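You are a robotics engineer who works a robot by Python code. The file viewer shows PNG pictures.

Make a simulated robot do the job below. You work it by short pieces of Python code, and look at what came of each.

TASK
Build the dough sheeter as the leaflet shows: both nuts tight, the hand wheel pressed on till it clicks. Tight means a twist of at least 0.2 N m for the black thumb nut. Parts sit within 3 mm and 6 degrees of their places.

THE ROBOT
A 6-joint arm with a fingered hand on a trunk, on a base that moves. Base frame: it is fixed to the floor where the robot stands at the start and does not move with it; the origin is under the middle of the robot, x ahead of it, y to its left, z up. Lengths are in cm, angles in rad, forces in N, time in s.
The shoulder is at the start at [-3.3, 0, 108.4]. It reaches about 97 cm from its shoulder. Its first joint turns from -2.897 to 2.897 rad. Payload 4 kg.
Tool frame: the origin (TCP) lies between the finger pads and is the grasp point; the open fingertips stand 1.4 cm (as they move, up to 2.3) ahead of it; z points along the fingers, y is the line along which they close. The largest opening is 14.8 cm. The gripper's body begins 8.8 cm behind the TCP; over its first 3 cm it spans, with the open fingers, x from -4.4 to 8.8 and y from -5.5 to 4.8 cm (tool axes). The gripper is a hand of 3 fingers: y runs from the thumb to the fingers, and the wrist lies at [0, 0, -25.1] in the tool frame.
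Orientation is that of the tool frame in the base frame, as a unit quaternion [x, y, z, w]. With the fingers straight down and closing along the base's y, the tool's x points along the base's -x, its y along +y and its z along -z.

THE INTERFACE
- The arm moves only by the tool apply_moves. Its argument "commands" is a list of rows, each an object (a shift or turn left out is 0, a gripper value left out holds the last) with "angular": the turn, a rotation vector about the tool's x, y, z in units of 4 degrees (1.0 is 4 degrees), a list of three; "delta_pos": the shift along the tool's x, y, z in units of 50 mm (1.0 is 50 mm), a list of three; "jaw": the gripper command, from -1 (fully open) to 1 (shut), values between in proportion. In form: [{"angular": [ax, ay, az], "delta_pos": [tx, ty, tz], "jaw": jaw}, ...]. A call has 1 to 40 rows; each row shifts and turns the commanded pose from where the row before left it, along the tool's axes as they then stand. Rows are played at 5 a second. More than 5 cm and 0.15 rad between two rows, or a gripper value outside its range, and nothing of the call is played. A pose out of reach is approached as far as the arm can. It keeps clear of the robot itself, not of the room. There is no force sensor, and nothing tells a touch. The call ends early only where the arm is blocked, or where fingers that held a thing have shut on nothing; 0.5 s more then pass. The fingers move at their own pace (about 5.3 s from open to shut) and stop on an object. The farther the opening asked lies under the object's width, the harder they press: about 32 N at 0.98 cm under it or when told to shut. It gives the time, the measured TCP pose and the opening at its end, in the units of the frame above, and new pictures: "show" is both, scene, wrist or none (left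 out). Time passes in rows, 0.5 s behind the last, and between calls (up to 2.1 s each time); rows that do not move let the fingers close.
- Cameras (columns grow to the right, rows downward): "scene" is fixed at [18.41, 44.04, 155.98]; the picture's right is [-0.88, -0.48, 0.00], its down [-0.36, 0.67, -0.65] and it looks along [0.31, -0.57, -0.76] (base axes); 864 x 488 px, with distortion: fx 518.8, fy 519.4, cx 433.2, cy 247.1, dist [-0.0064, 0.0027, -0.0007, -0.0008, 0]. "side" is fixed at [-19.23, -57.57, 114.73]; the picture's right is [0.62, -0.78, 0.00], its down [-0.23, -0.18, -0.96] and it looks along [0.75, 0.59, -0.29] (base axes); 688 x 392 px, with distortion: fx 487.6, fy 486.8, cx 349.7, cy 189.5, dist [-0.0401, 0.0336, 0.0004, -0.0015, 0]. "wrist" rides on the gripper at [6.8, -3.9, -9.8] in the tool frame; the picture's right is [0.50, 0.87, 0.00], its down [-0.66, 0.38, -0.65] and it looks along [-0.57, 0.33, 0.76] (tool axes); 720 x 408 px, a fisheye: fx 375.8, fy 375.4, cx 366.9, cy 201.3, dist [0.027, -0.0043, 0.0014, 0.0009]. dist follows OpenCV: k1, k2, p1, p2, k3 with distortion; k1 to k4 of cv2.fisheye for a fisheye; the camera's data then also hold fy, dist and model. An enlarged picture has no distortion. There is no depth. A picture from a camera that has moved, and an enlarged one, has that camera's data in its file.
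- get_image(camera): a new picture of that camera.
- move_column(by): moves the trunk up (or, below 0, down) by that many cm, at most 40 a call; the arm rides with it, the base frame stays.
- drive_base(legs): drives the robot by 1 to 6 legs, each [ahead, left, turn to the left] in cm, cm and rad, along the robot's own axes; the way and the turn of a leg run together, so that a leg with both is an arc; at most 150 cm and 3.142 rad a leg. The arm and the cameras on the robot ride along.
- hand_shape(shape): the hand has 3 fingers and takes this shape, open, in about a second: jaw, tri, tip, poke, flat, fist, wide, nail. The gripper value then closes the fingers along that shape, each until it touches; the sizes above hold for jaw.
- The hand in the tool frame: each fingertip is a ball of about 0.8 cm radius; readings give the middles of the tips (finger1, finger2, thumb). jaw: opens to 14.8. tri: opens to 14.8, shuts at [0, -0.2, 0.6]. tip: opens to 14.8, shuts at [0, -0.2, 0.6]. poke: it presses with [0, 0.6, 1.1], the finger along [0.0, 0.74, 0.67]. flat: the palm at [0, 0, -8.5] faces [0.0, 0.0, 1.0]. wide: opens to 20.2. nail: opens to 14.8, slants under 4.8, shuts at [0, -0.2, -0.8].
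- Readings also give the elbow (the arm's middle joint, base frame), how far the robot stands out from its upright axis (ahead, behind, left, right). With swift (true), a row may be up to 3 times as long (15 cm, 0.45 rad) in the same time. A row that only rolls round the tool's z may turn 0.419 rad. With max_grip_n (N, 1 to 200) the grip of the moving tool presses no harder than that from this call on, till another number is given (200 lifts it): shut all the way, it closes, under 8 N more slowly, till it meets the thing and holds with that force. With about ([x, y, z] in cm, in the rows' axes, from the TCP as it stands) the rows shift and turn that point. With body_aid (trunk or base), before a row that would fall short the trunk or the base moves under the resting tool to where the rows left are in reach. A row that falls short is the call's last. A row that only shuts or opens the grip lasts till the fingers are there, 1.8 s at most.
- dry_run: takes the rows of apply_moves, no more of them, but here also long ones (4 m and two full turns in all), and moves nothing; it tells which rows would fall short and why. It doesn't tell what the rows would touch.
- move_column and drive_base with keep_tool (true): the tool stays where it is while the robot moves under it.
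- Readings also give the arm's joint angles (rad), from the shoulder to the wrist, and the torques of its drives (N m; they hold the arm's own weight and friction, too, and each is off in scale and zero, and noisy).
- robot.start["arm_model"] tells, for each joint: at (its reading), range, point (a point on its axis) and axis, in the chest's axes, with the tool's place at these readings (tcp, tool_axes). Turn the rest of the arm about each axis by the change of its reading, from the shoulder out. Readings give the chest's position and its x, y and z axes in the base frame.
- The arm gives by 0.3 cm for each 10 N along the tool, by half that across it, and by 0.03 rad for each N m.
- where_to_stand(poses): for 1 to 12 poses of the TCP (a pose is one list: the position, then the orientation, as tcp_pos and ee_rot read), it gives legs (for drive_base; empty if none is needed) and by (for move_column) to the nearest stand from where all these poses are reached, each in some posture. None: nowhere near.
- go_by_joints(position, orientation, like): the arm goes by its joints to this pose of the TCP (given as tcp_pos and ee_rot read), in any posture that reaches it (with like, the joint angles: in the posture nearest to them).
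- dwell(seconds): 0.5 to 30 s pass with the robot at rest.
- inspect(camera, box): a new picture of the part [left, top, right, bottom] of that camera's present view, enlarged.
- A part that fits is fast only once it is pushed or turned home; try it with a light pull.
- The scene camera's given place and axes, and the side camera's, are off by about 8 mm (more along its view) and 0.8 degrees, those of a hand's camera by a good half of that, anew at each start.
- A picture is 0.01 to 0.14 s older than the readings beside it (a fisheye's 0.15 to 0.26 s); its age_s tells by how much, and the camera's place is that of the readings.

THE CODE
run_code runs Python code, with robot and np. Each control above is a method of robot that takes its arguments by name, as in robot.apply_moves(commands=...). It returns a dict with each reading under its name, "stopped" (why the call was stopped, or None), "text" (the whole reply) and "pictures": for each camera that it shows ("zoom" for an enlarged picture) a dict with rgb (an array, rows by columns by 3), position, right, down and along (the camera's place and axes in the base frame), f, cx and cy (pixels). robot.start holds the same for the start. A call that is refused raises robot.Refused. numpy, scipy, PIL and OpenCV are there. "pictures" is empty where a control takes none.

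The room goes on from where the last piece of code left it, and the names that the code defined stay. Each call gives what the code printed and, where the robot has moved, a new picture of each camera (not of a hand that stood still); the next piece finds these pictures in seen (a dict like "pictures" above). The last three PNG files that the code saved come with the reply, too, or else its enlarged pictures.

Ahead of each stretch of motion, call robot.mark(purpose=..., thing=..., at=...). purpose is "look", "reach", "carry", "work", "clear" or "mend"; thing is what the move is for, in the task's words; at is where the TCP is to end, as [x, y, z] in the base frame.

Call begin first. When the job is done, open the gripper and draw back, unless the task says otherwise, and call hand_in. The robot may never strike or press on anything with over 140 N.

Request:
begin()

```text
The code runs in /workdir/runs/start0.
clock: 0.0
tcp_pos: [27.14, -21.35, 102.9]
ee_rot: [0.001, 1.0, 0.0, 0.0]
opening: 14.79
shape: jaw
fingertips: [[7.09, 4.11, 0.6], [-7.11, 4.06, 0.6], [-0.1, -8.21, 0.6]]
joint angles: [0.67, -0.042, 0.0, 2.115, 0.126, 0.942, -2.309]
joint torques: [0.44, -9.84, 0.36, -6.32, -0.03, 0.03, -0.07]
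elbow: [4.47, -1.6, 145.0]
trunk travel left (down, up): [-23.6, 8.1]
robot x, y, heading: [-0.1, 0.1, 0.001]
stands out: [35.5, 29.9, 35.4, 30.4]
chest position: [-6.3, 0.02, 108.81]
chest axes: [[0.9867, 0.0, -0.1628], [0.0, 1.0, 0.0], [0.1628, 0.0, 0.9867]]
at 0 s; pictures: scene, wrist, side
```

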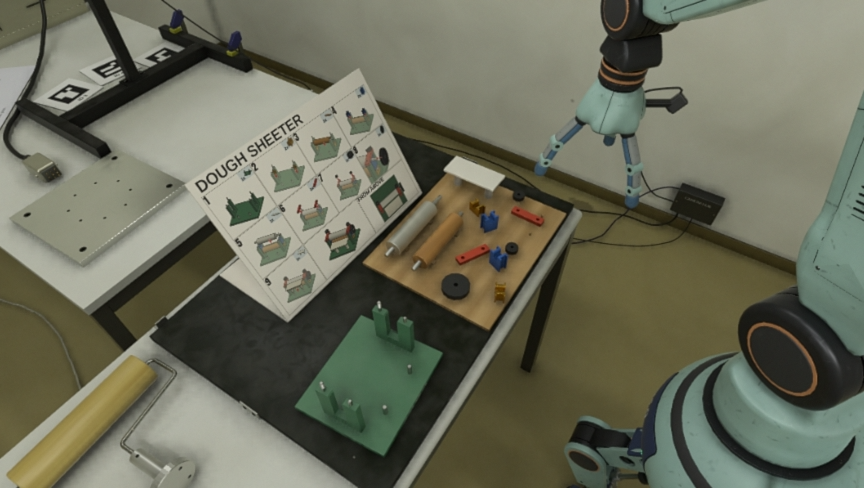

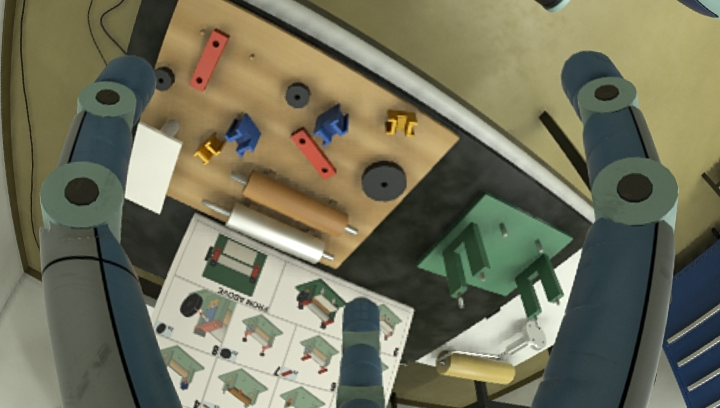

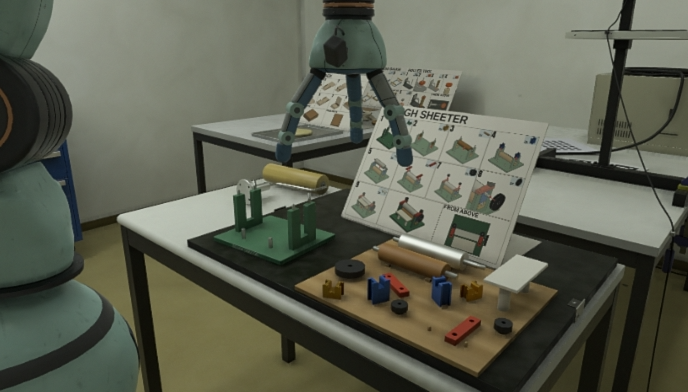

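```python
from PIL import Image
import cv2, os
print(robot.start.keys())
print(robot.start['arm_model'])
def insp(cam, box, name=None):
    r = robot.inspect(camera=cam, box=box)
    p = r['pictures']['zoom']
    if name: Image.fromarray(p['rgb']).save(name)
    return p
p=insp('scene',[180,60,430,325],'a.png'); print(p['rgb'].shape, {k:v for k,v in p.items() if k!='rgb'})
p=insp('side',[335,95,555,275],'b.png')
p=insp('scene',[355,145,585,335],'c.png')
```

```text
dict_keys(['stopped', 'text', 'clock', 'tcp_pos', 'ee_rot', 'opening', 'shape', 'fingertips', 'joint angles', 'joint torques', 'elbow', 'trunk travel left (down, up)', 'robot x, y, heading', 'stands out', 'chest position', 'chest axes', 'pictures', 'arm_model'])
{'at': [0.67003, -0.04119, 0.0, 2.11586, 0.12531, 0.94195, -2.3082], 'range': [[-2.86234, 2.86234], [-1.46608, 2.05949], [0.0, 0.0], [0.03491, 2.56563], [-2.86234, 2.86234], [-2.00713, 2.00713], [-3.00197, 3.00197]], 'point': [[3.0, 0.0, -16.75], [3.0, 0.0, 0.0], [2.64, 0.29, 11.22], [4.77, -1.4, 37.56], [13.8, -8.56, 35.55], [29.93, -21.34, 24.21], [31.07, -21.34, 17.3]], 'axis': [[0.0, 0.0, -1.0], [0.621, 0.7838, 0.0], [0.0, 0.0, 0.0], [0.621, 0.7838, 0.0], [0.6864, -0.5438, -0.4828], [0.6634, 0.7402, 0.1094], [0.1629, -0.0001, -0.9866]], 'slides': [False, False, False, False, False, False, False], 'tcp': [34.01, -21.34, -0.53], 'tool_axes': [[-0.9866, 0.0, -0.1629], [0.0, 1.0, -0.0001], [0.1629, -0.0001, -0.9866]]}
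(486, 864, 3) {'position': array([ 18.41,  44.04, 155.98]), 'right': array([-0.8783, -0.4781,  0.    ]), 'down': array([-0.3649,  0.6704, -0.6461]), 'along': array([ 0.3089, -0.5675, -0.7633]), 'f': 952.8, 'cx': 667.4, 'cy': 343.1, 'age_s': 0.065}
at 0 s; pictures: a.png, b.png, c.png
```

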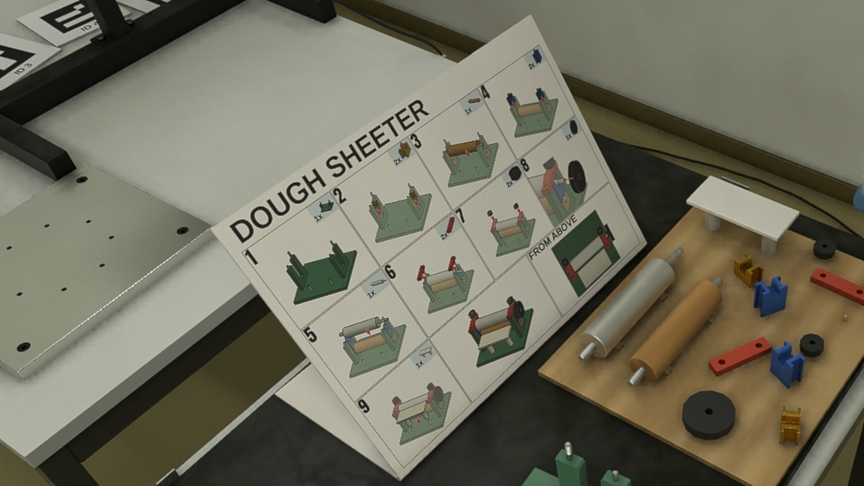

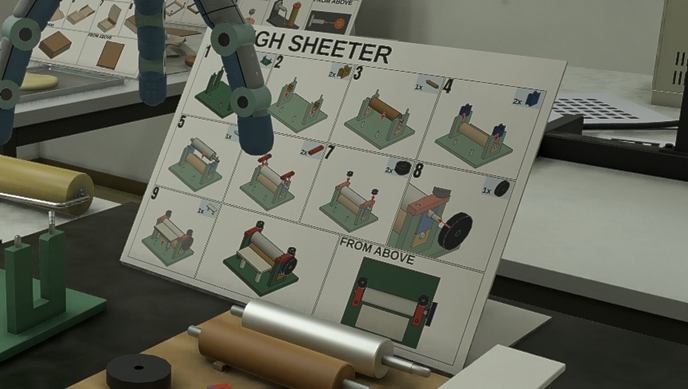

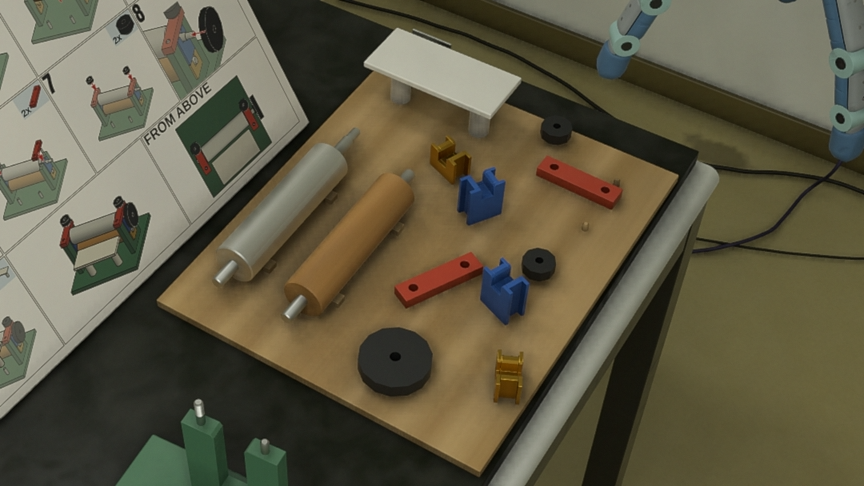

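```python
def up(p, s=2): 
    return Image.fromarray(cv2.resize(p['rgb'] if isinstance(p,dict) else p, None, fx=s, fy=s, interpolation=cv2.INTER_CUBIC))
p=insp('side',[400,115,490,165]); up(p).save('a.png'); print(p['f'])
p=insp('side',[455,120,545,175]); up(p).save('b.png')
p=insp('side',[435,165,535,220]); up(p).save('c.png')
```

```text
3700.1
at 0 s; pictures: a.png, b.png, c.png
```

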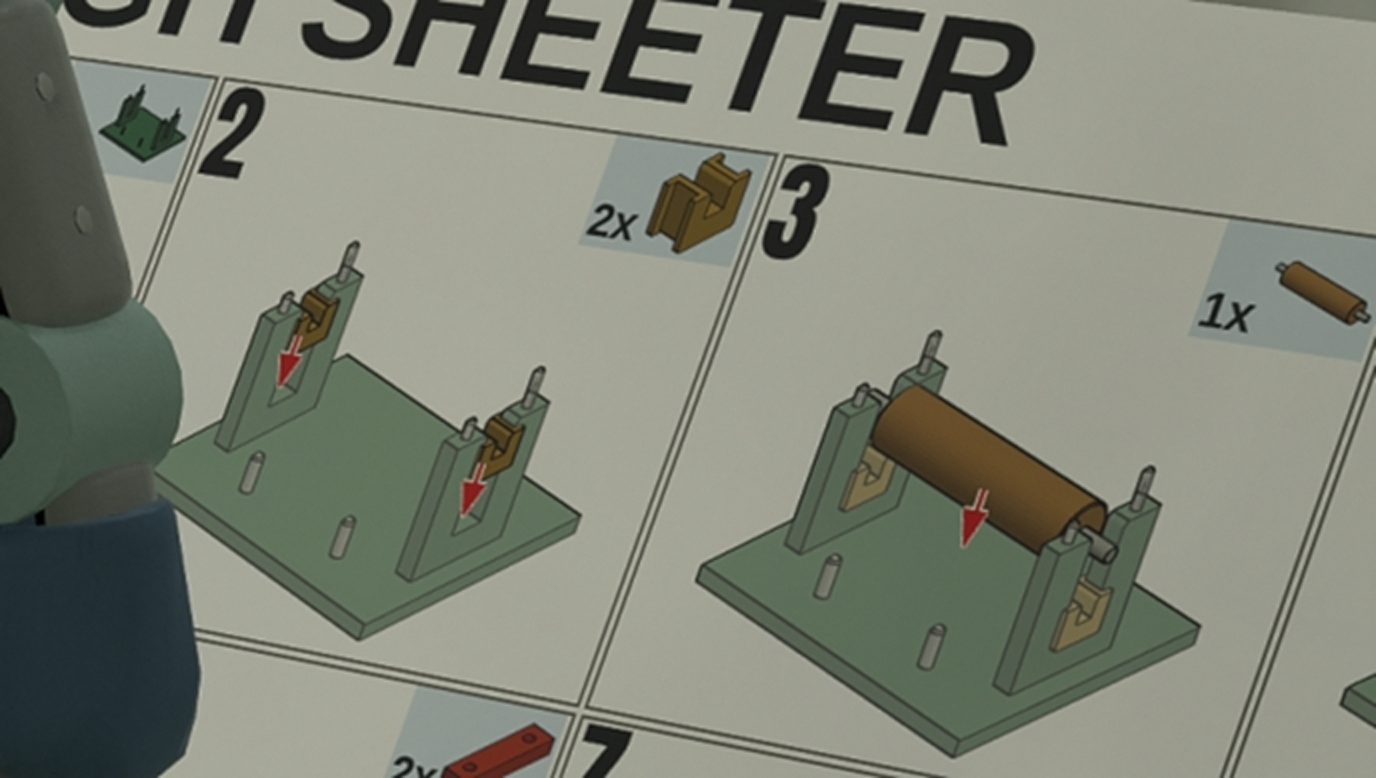

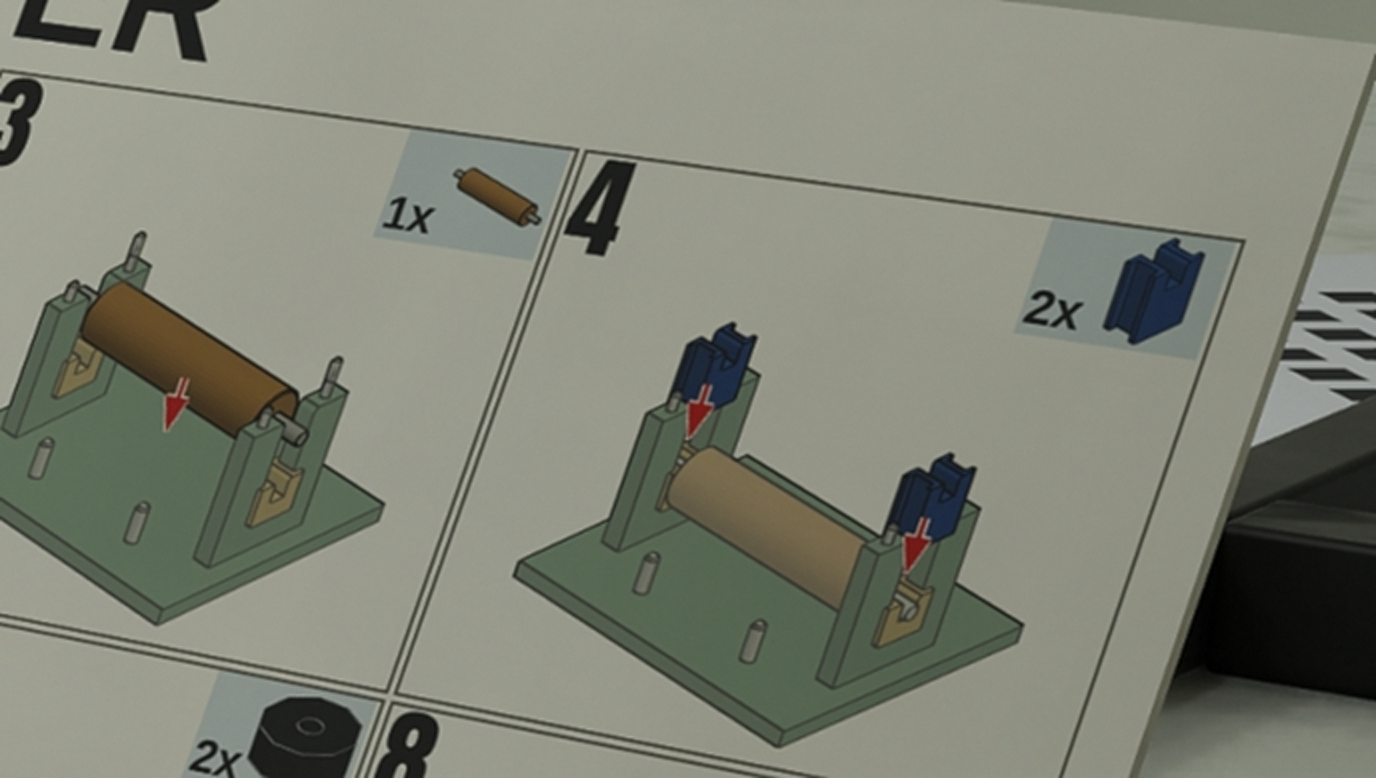

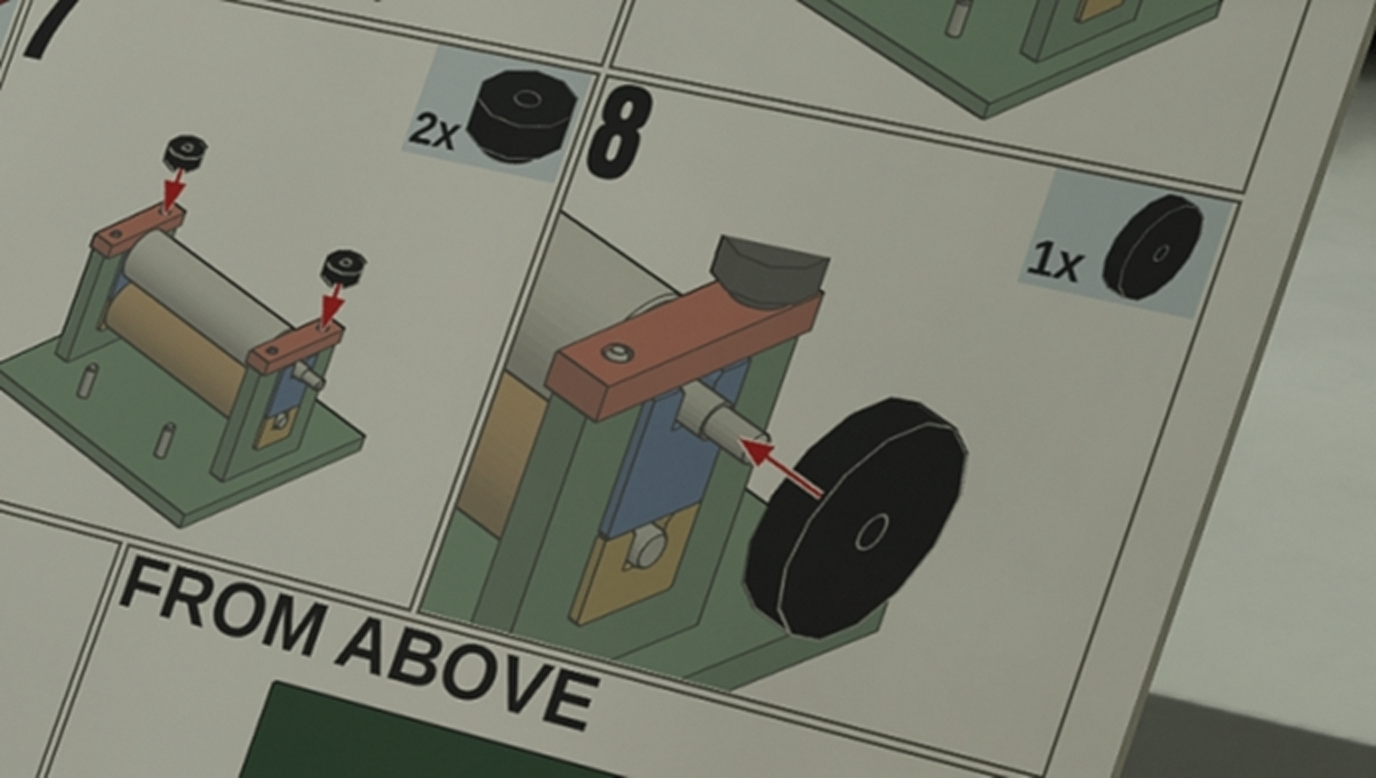

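```python
p=insp('side',[355,145,445,200]); up(p).save('a.png'); print(p['f'])
p=insp('side',[345,183,435,235]); up(p).save('b.png')
p=insp('side',[425,205,515,260]); up(p).save('c.png')
```

```text
3432.9
at 0 s; pictures: a.png, b.png, c.png
```

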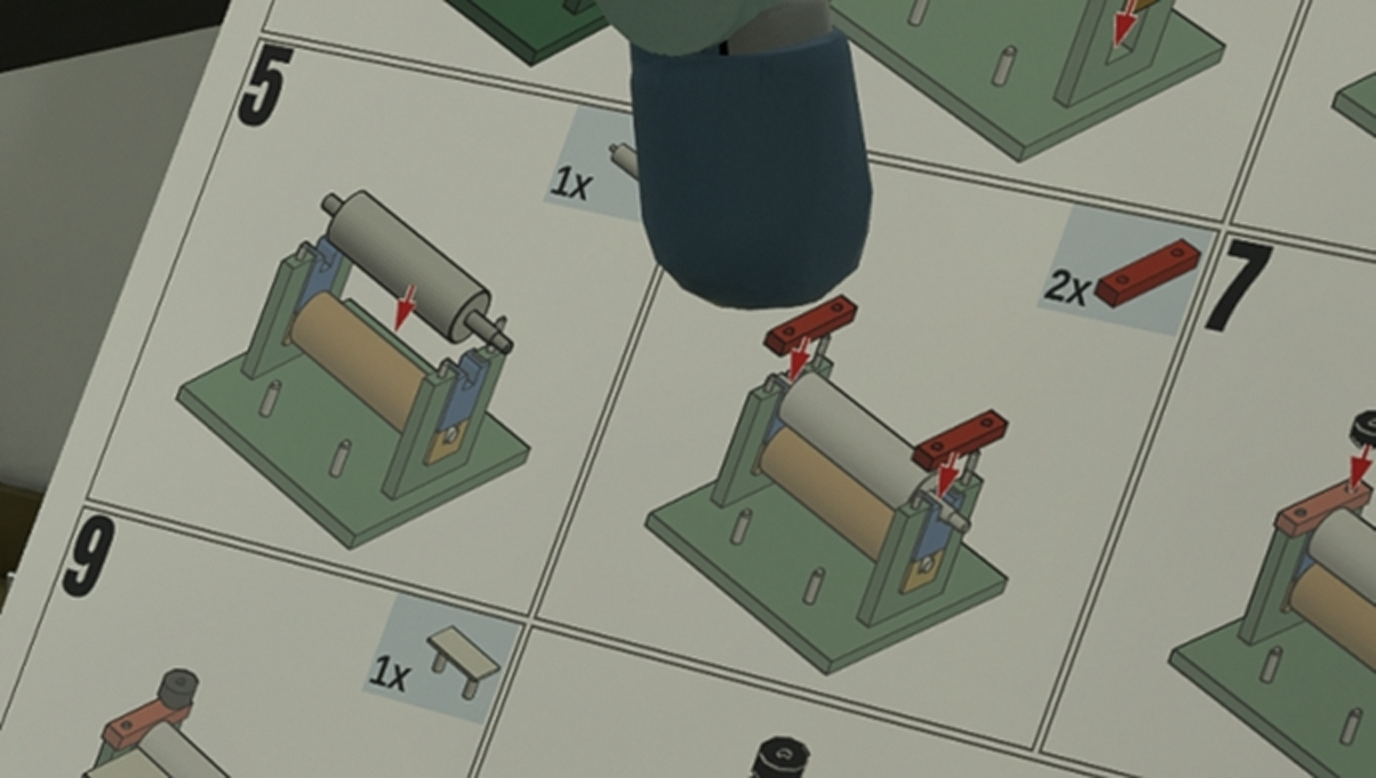

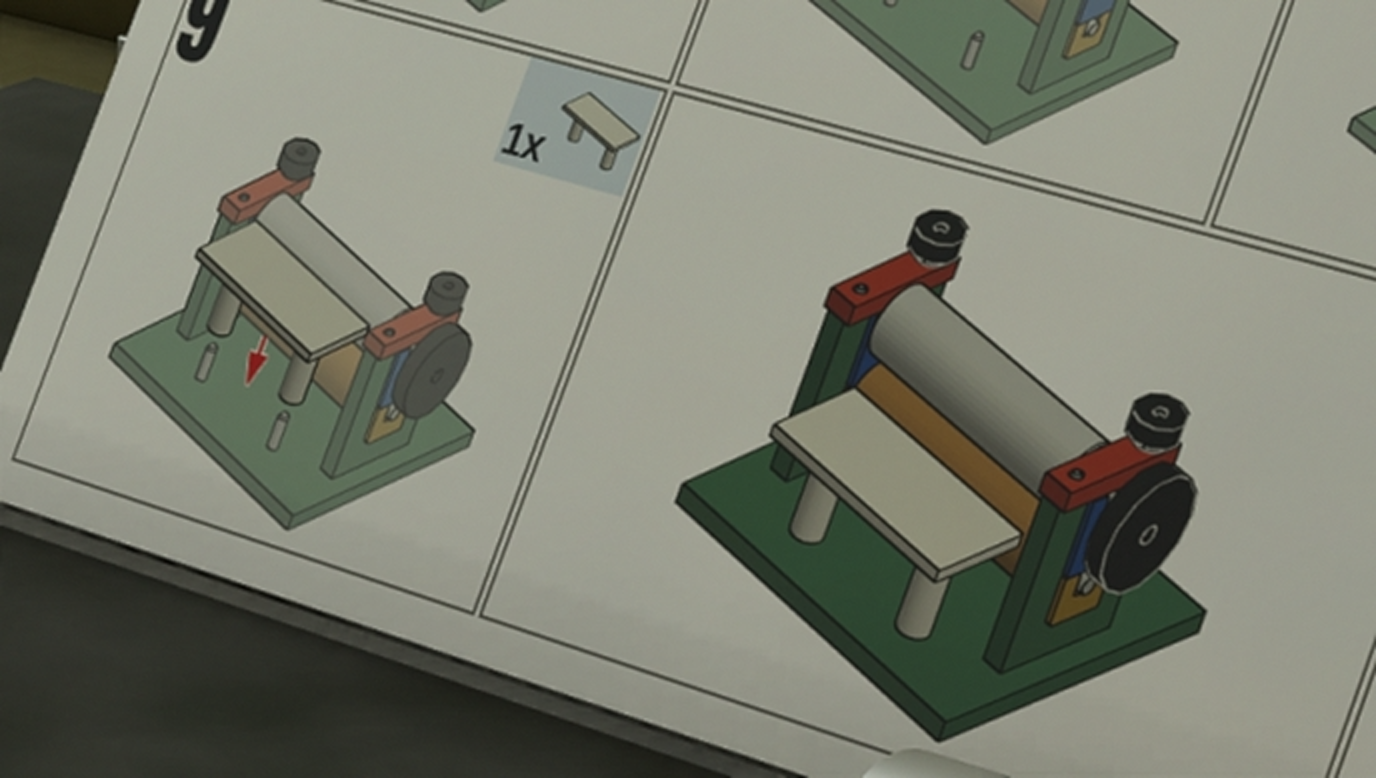

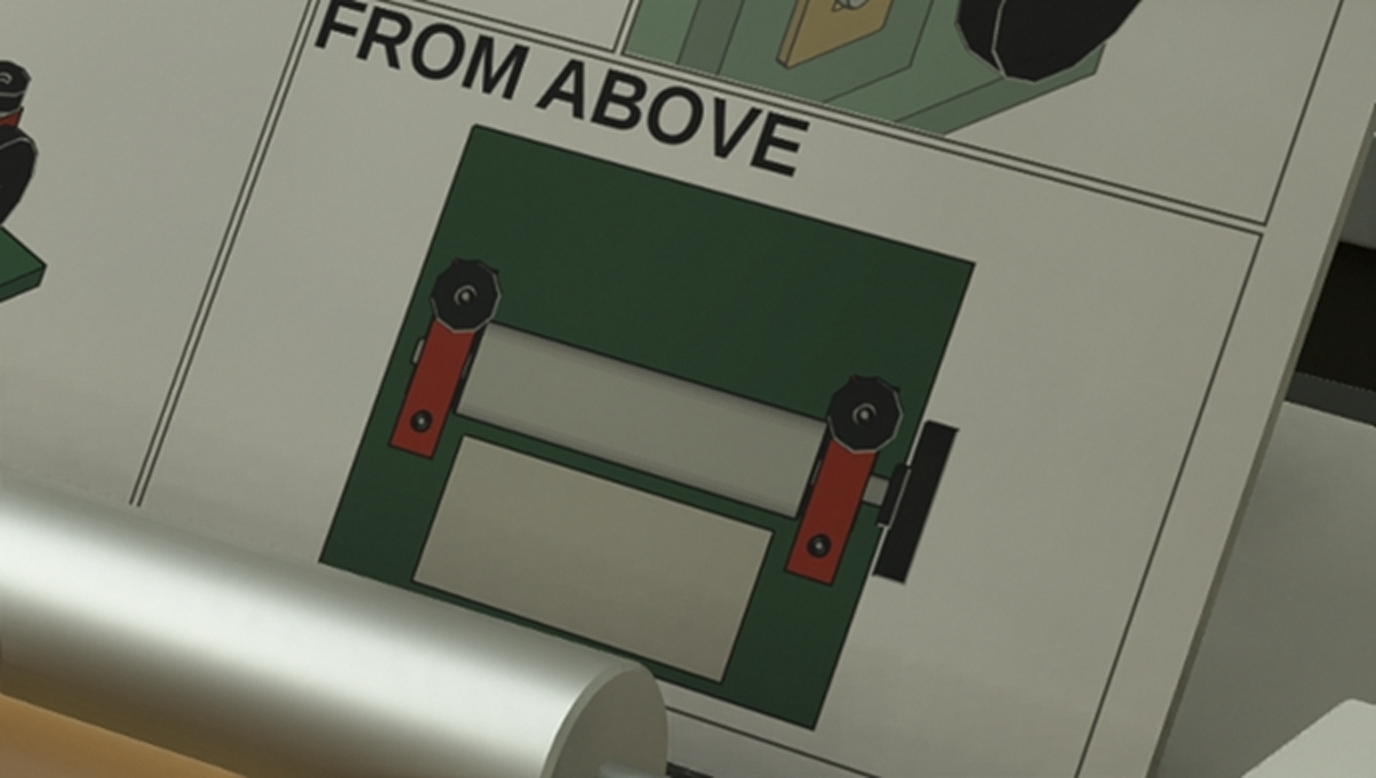

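```python
Z={}
Z['sb']=insp('scene',[285,290,455,460]); up(Z['sb']).save('a.png')
Z['db']=insp('side',[205,170,345,275]); up(Z['db']).save('b.png')
Z['wb']=insp('wrist',[410,185,590,330]); up(Z['wb']).save('c.png')
for k in Z: print(k,{a:v for a,v in Z[k].items() if a!='rgb'})
```

```text
sb {'position': array([ 18.41,  44.04, 155.98]), 'right': array([-0.8783, -0.4781,  0.    ]), 'down': array([-0.3649,  0.6704, -0.6461]), 'along': array([ 0.3089, -0.5675, -0.7633]), 'f': 1482.0, 'cx': 612.5, 'cy': -122.4, 'age_s': 0.065}
db {'position': array([-19.23, -57.57, 114.73]), 'right': array([ 0.6201, -0.7845,  0.    ]), 'down': array([-0.2298, -0.1816, -0.9562]), 'along': array([ 0.7501,  0.5929, -0.2929]), 'f': 1794.9, 'cx': 619.5, 'cy': 72.2, 'age_s': 0.09}
wb {'position': array([ 20.36, -25.28, 112.64]), 'right': array([-0.4998,  0.8661, -0.0009]), 'down': array([0.6554, 0.3788, 0.6534]), 'along': array([ 0.5663,  0.326 , -0.757 ]), 'f': 1237.7, 'cx': -142.8, 'cy': 140.9, 'age_s': 0.227}
at 0 s; pictures: a.png, b.png, c.png
```

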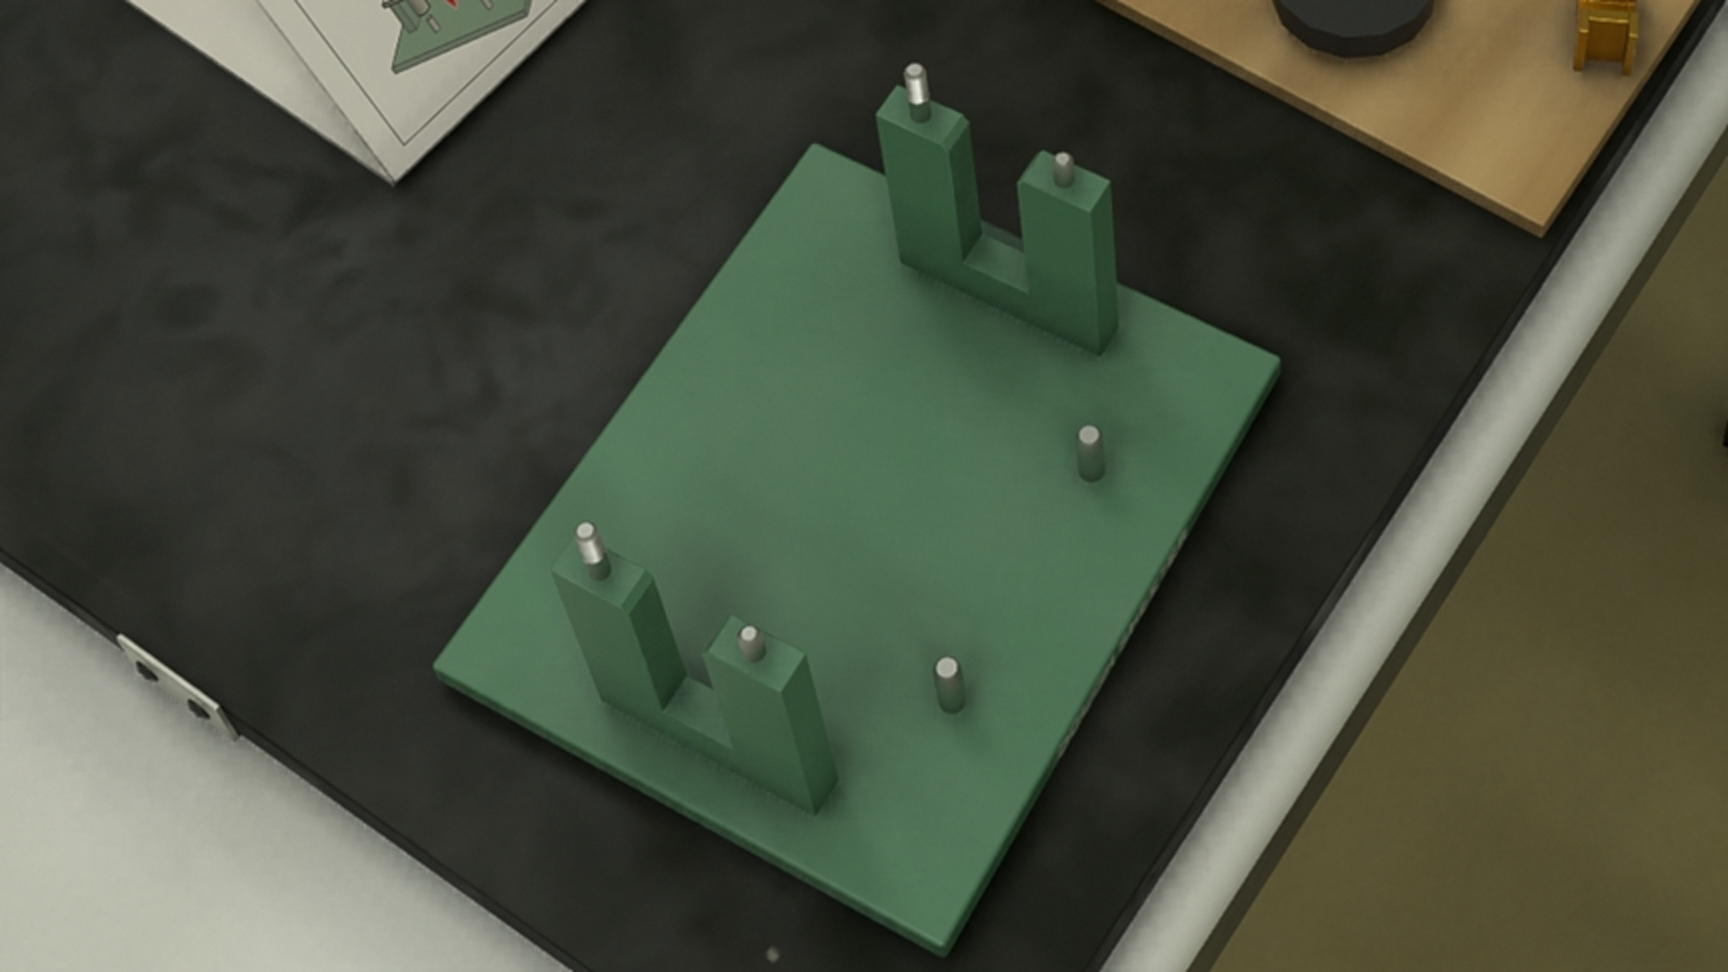

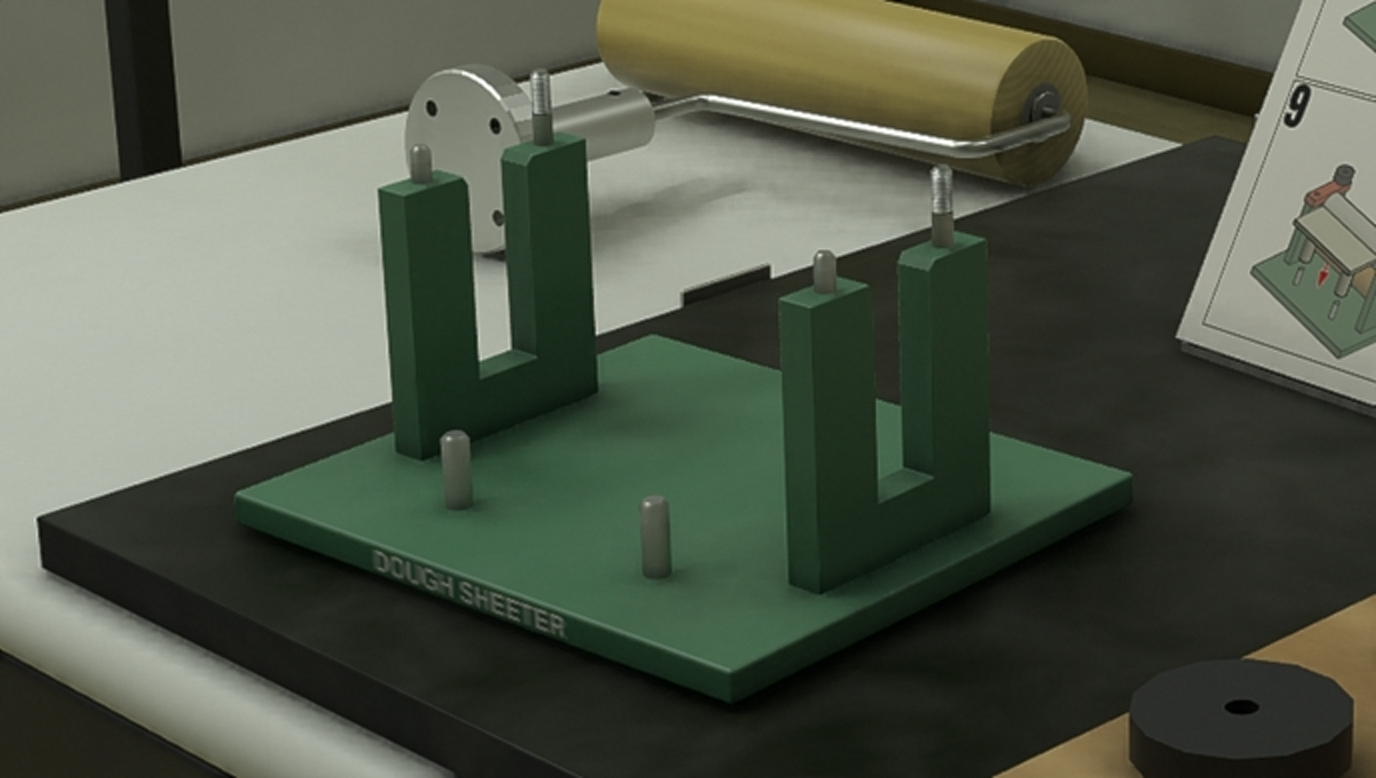

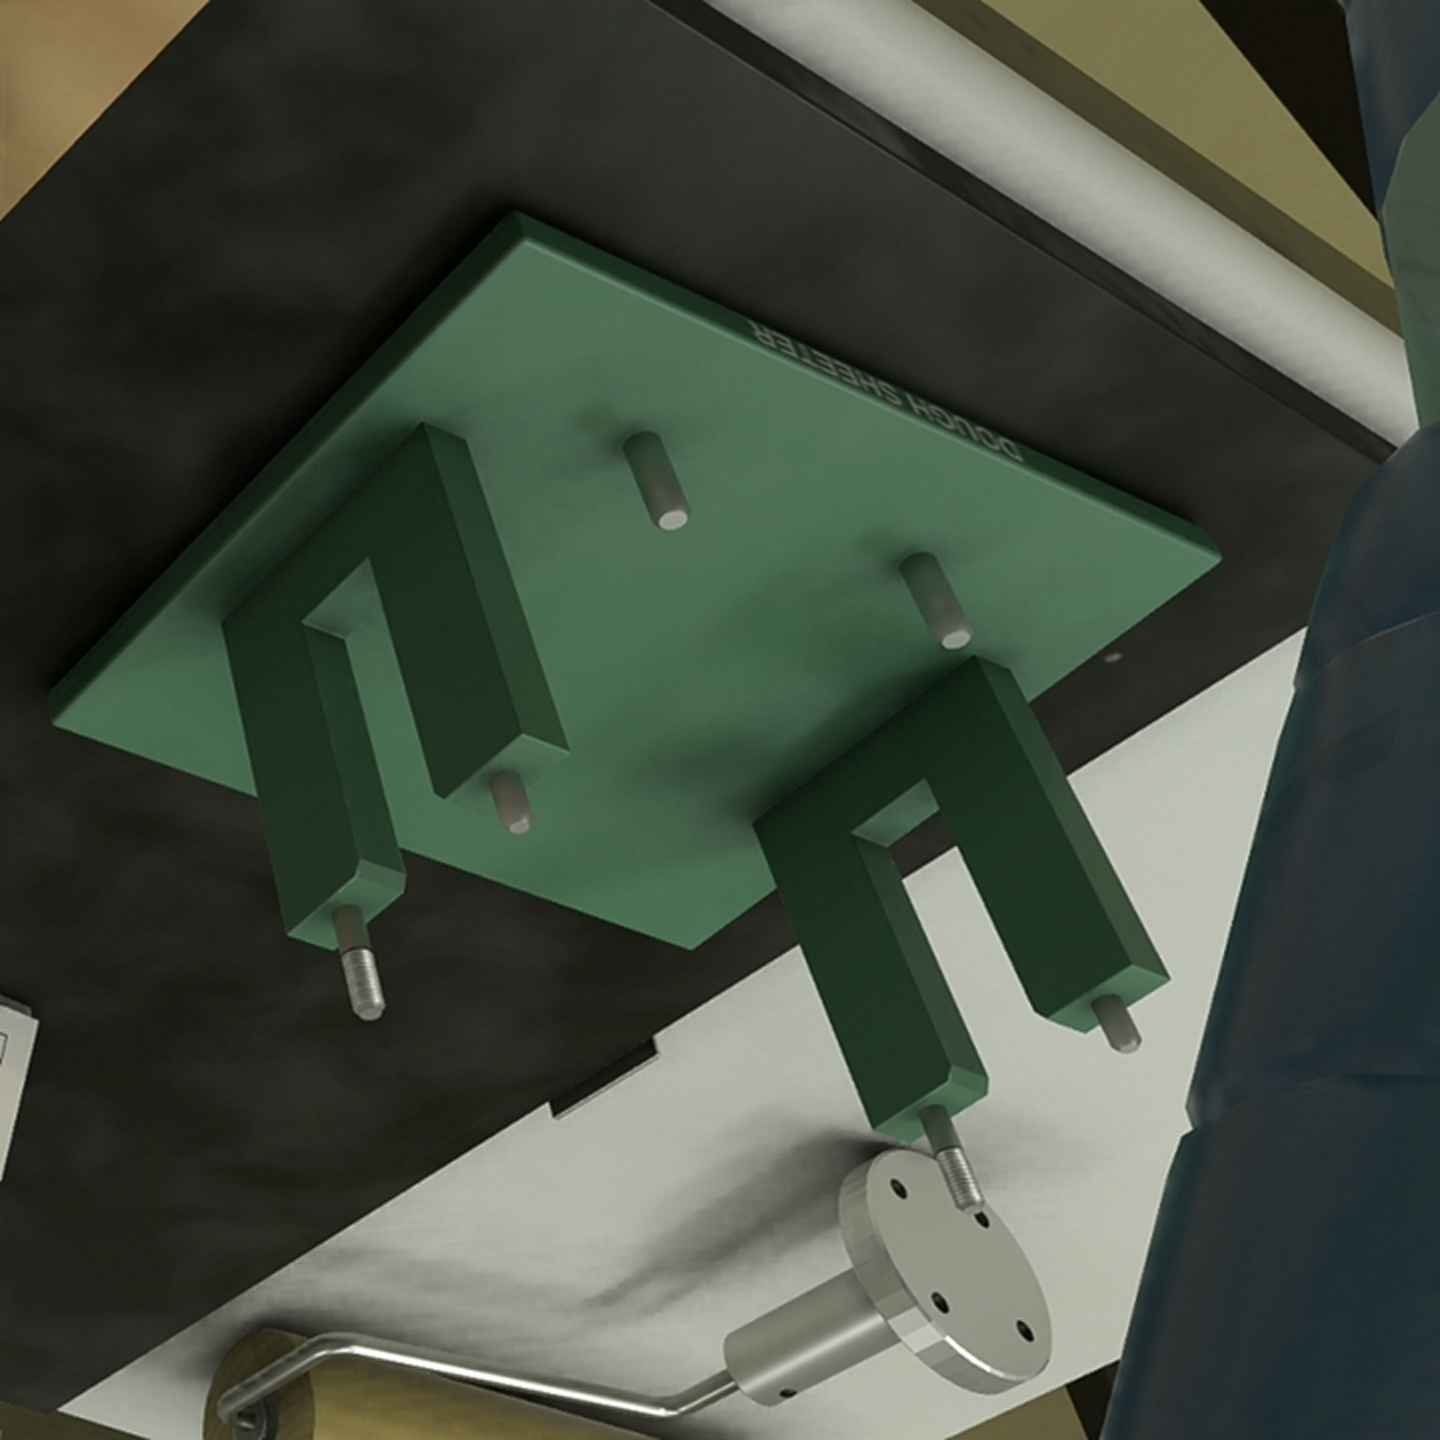

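```python
Z['d1']=insp('side',[310,250,425,320]); up(Z['d1']).save('a.png')
Z['d2']=insp('side',[415,270,545,355]); up(Z['d2']).save('b.png')
Z['d3']=insp('side',[365,225,555,320]); up(Z['d3']).save('c.png')
```

```text
at 0 s; pictures: a.png, b.png, c.png
```

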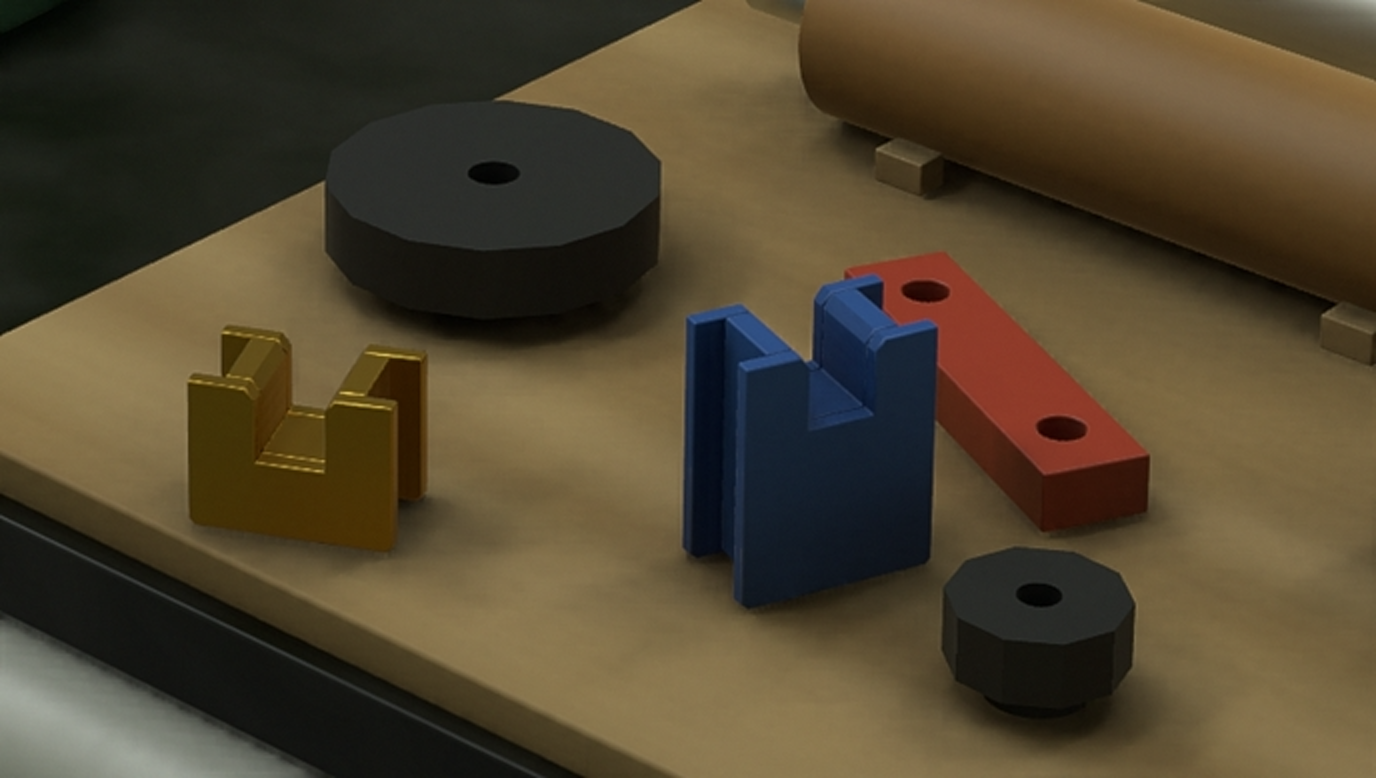

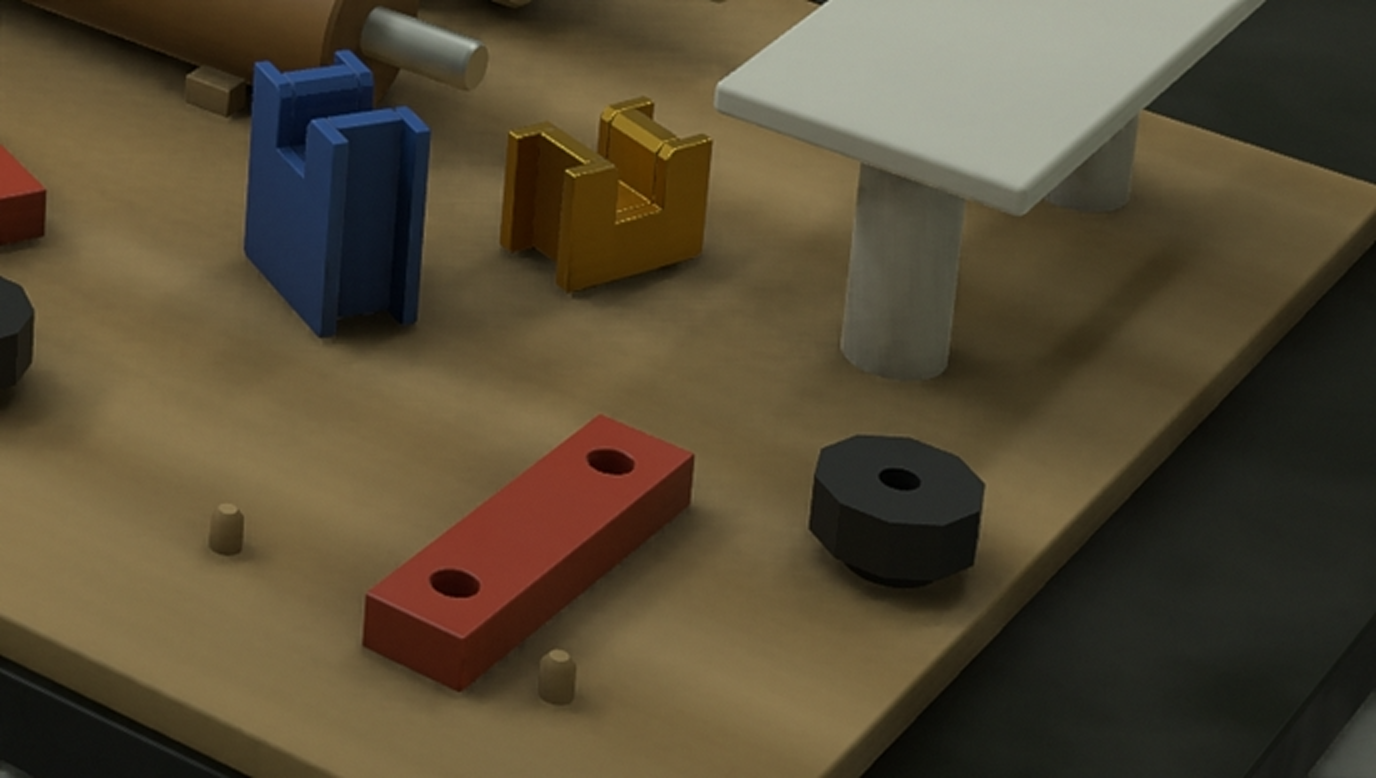

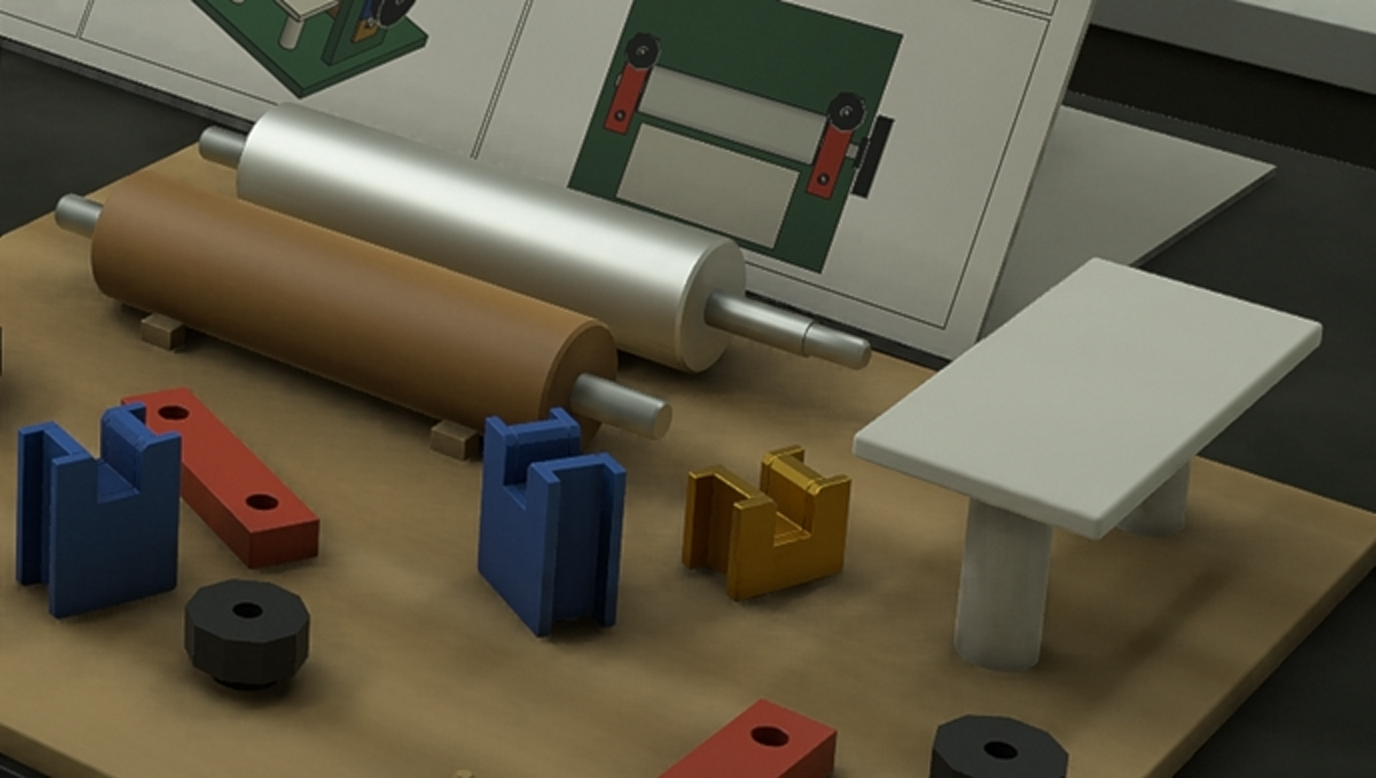

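```python
Z['s1']=insp('scene',[425,235,535,335]); up(Z['s1']).save('a.png')
Z['s2']=insp('scene',[435,150,575,240]); up(Z['s2']).save('b.png')
Z['s3']=insp('scene',[355,185,475,280]); up(Z['s3']).save('c.png')
```

```text
at 0 s; pictures: a.png, b.png, c.png
```

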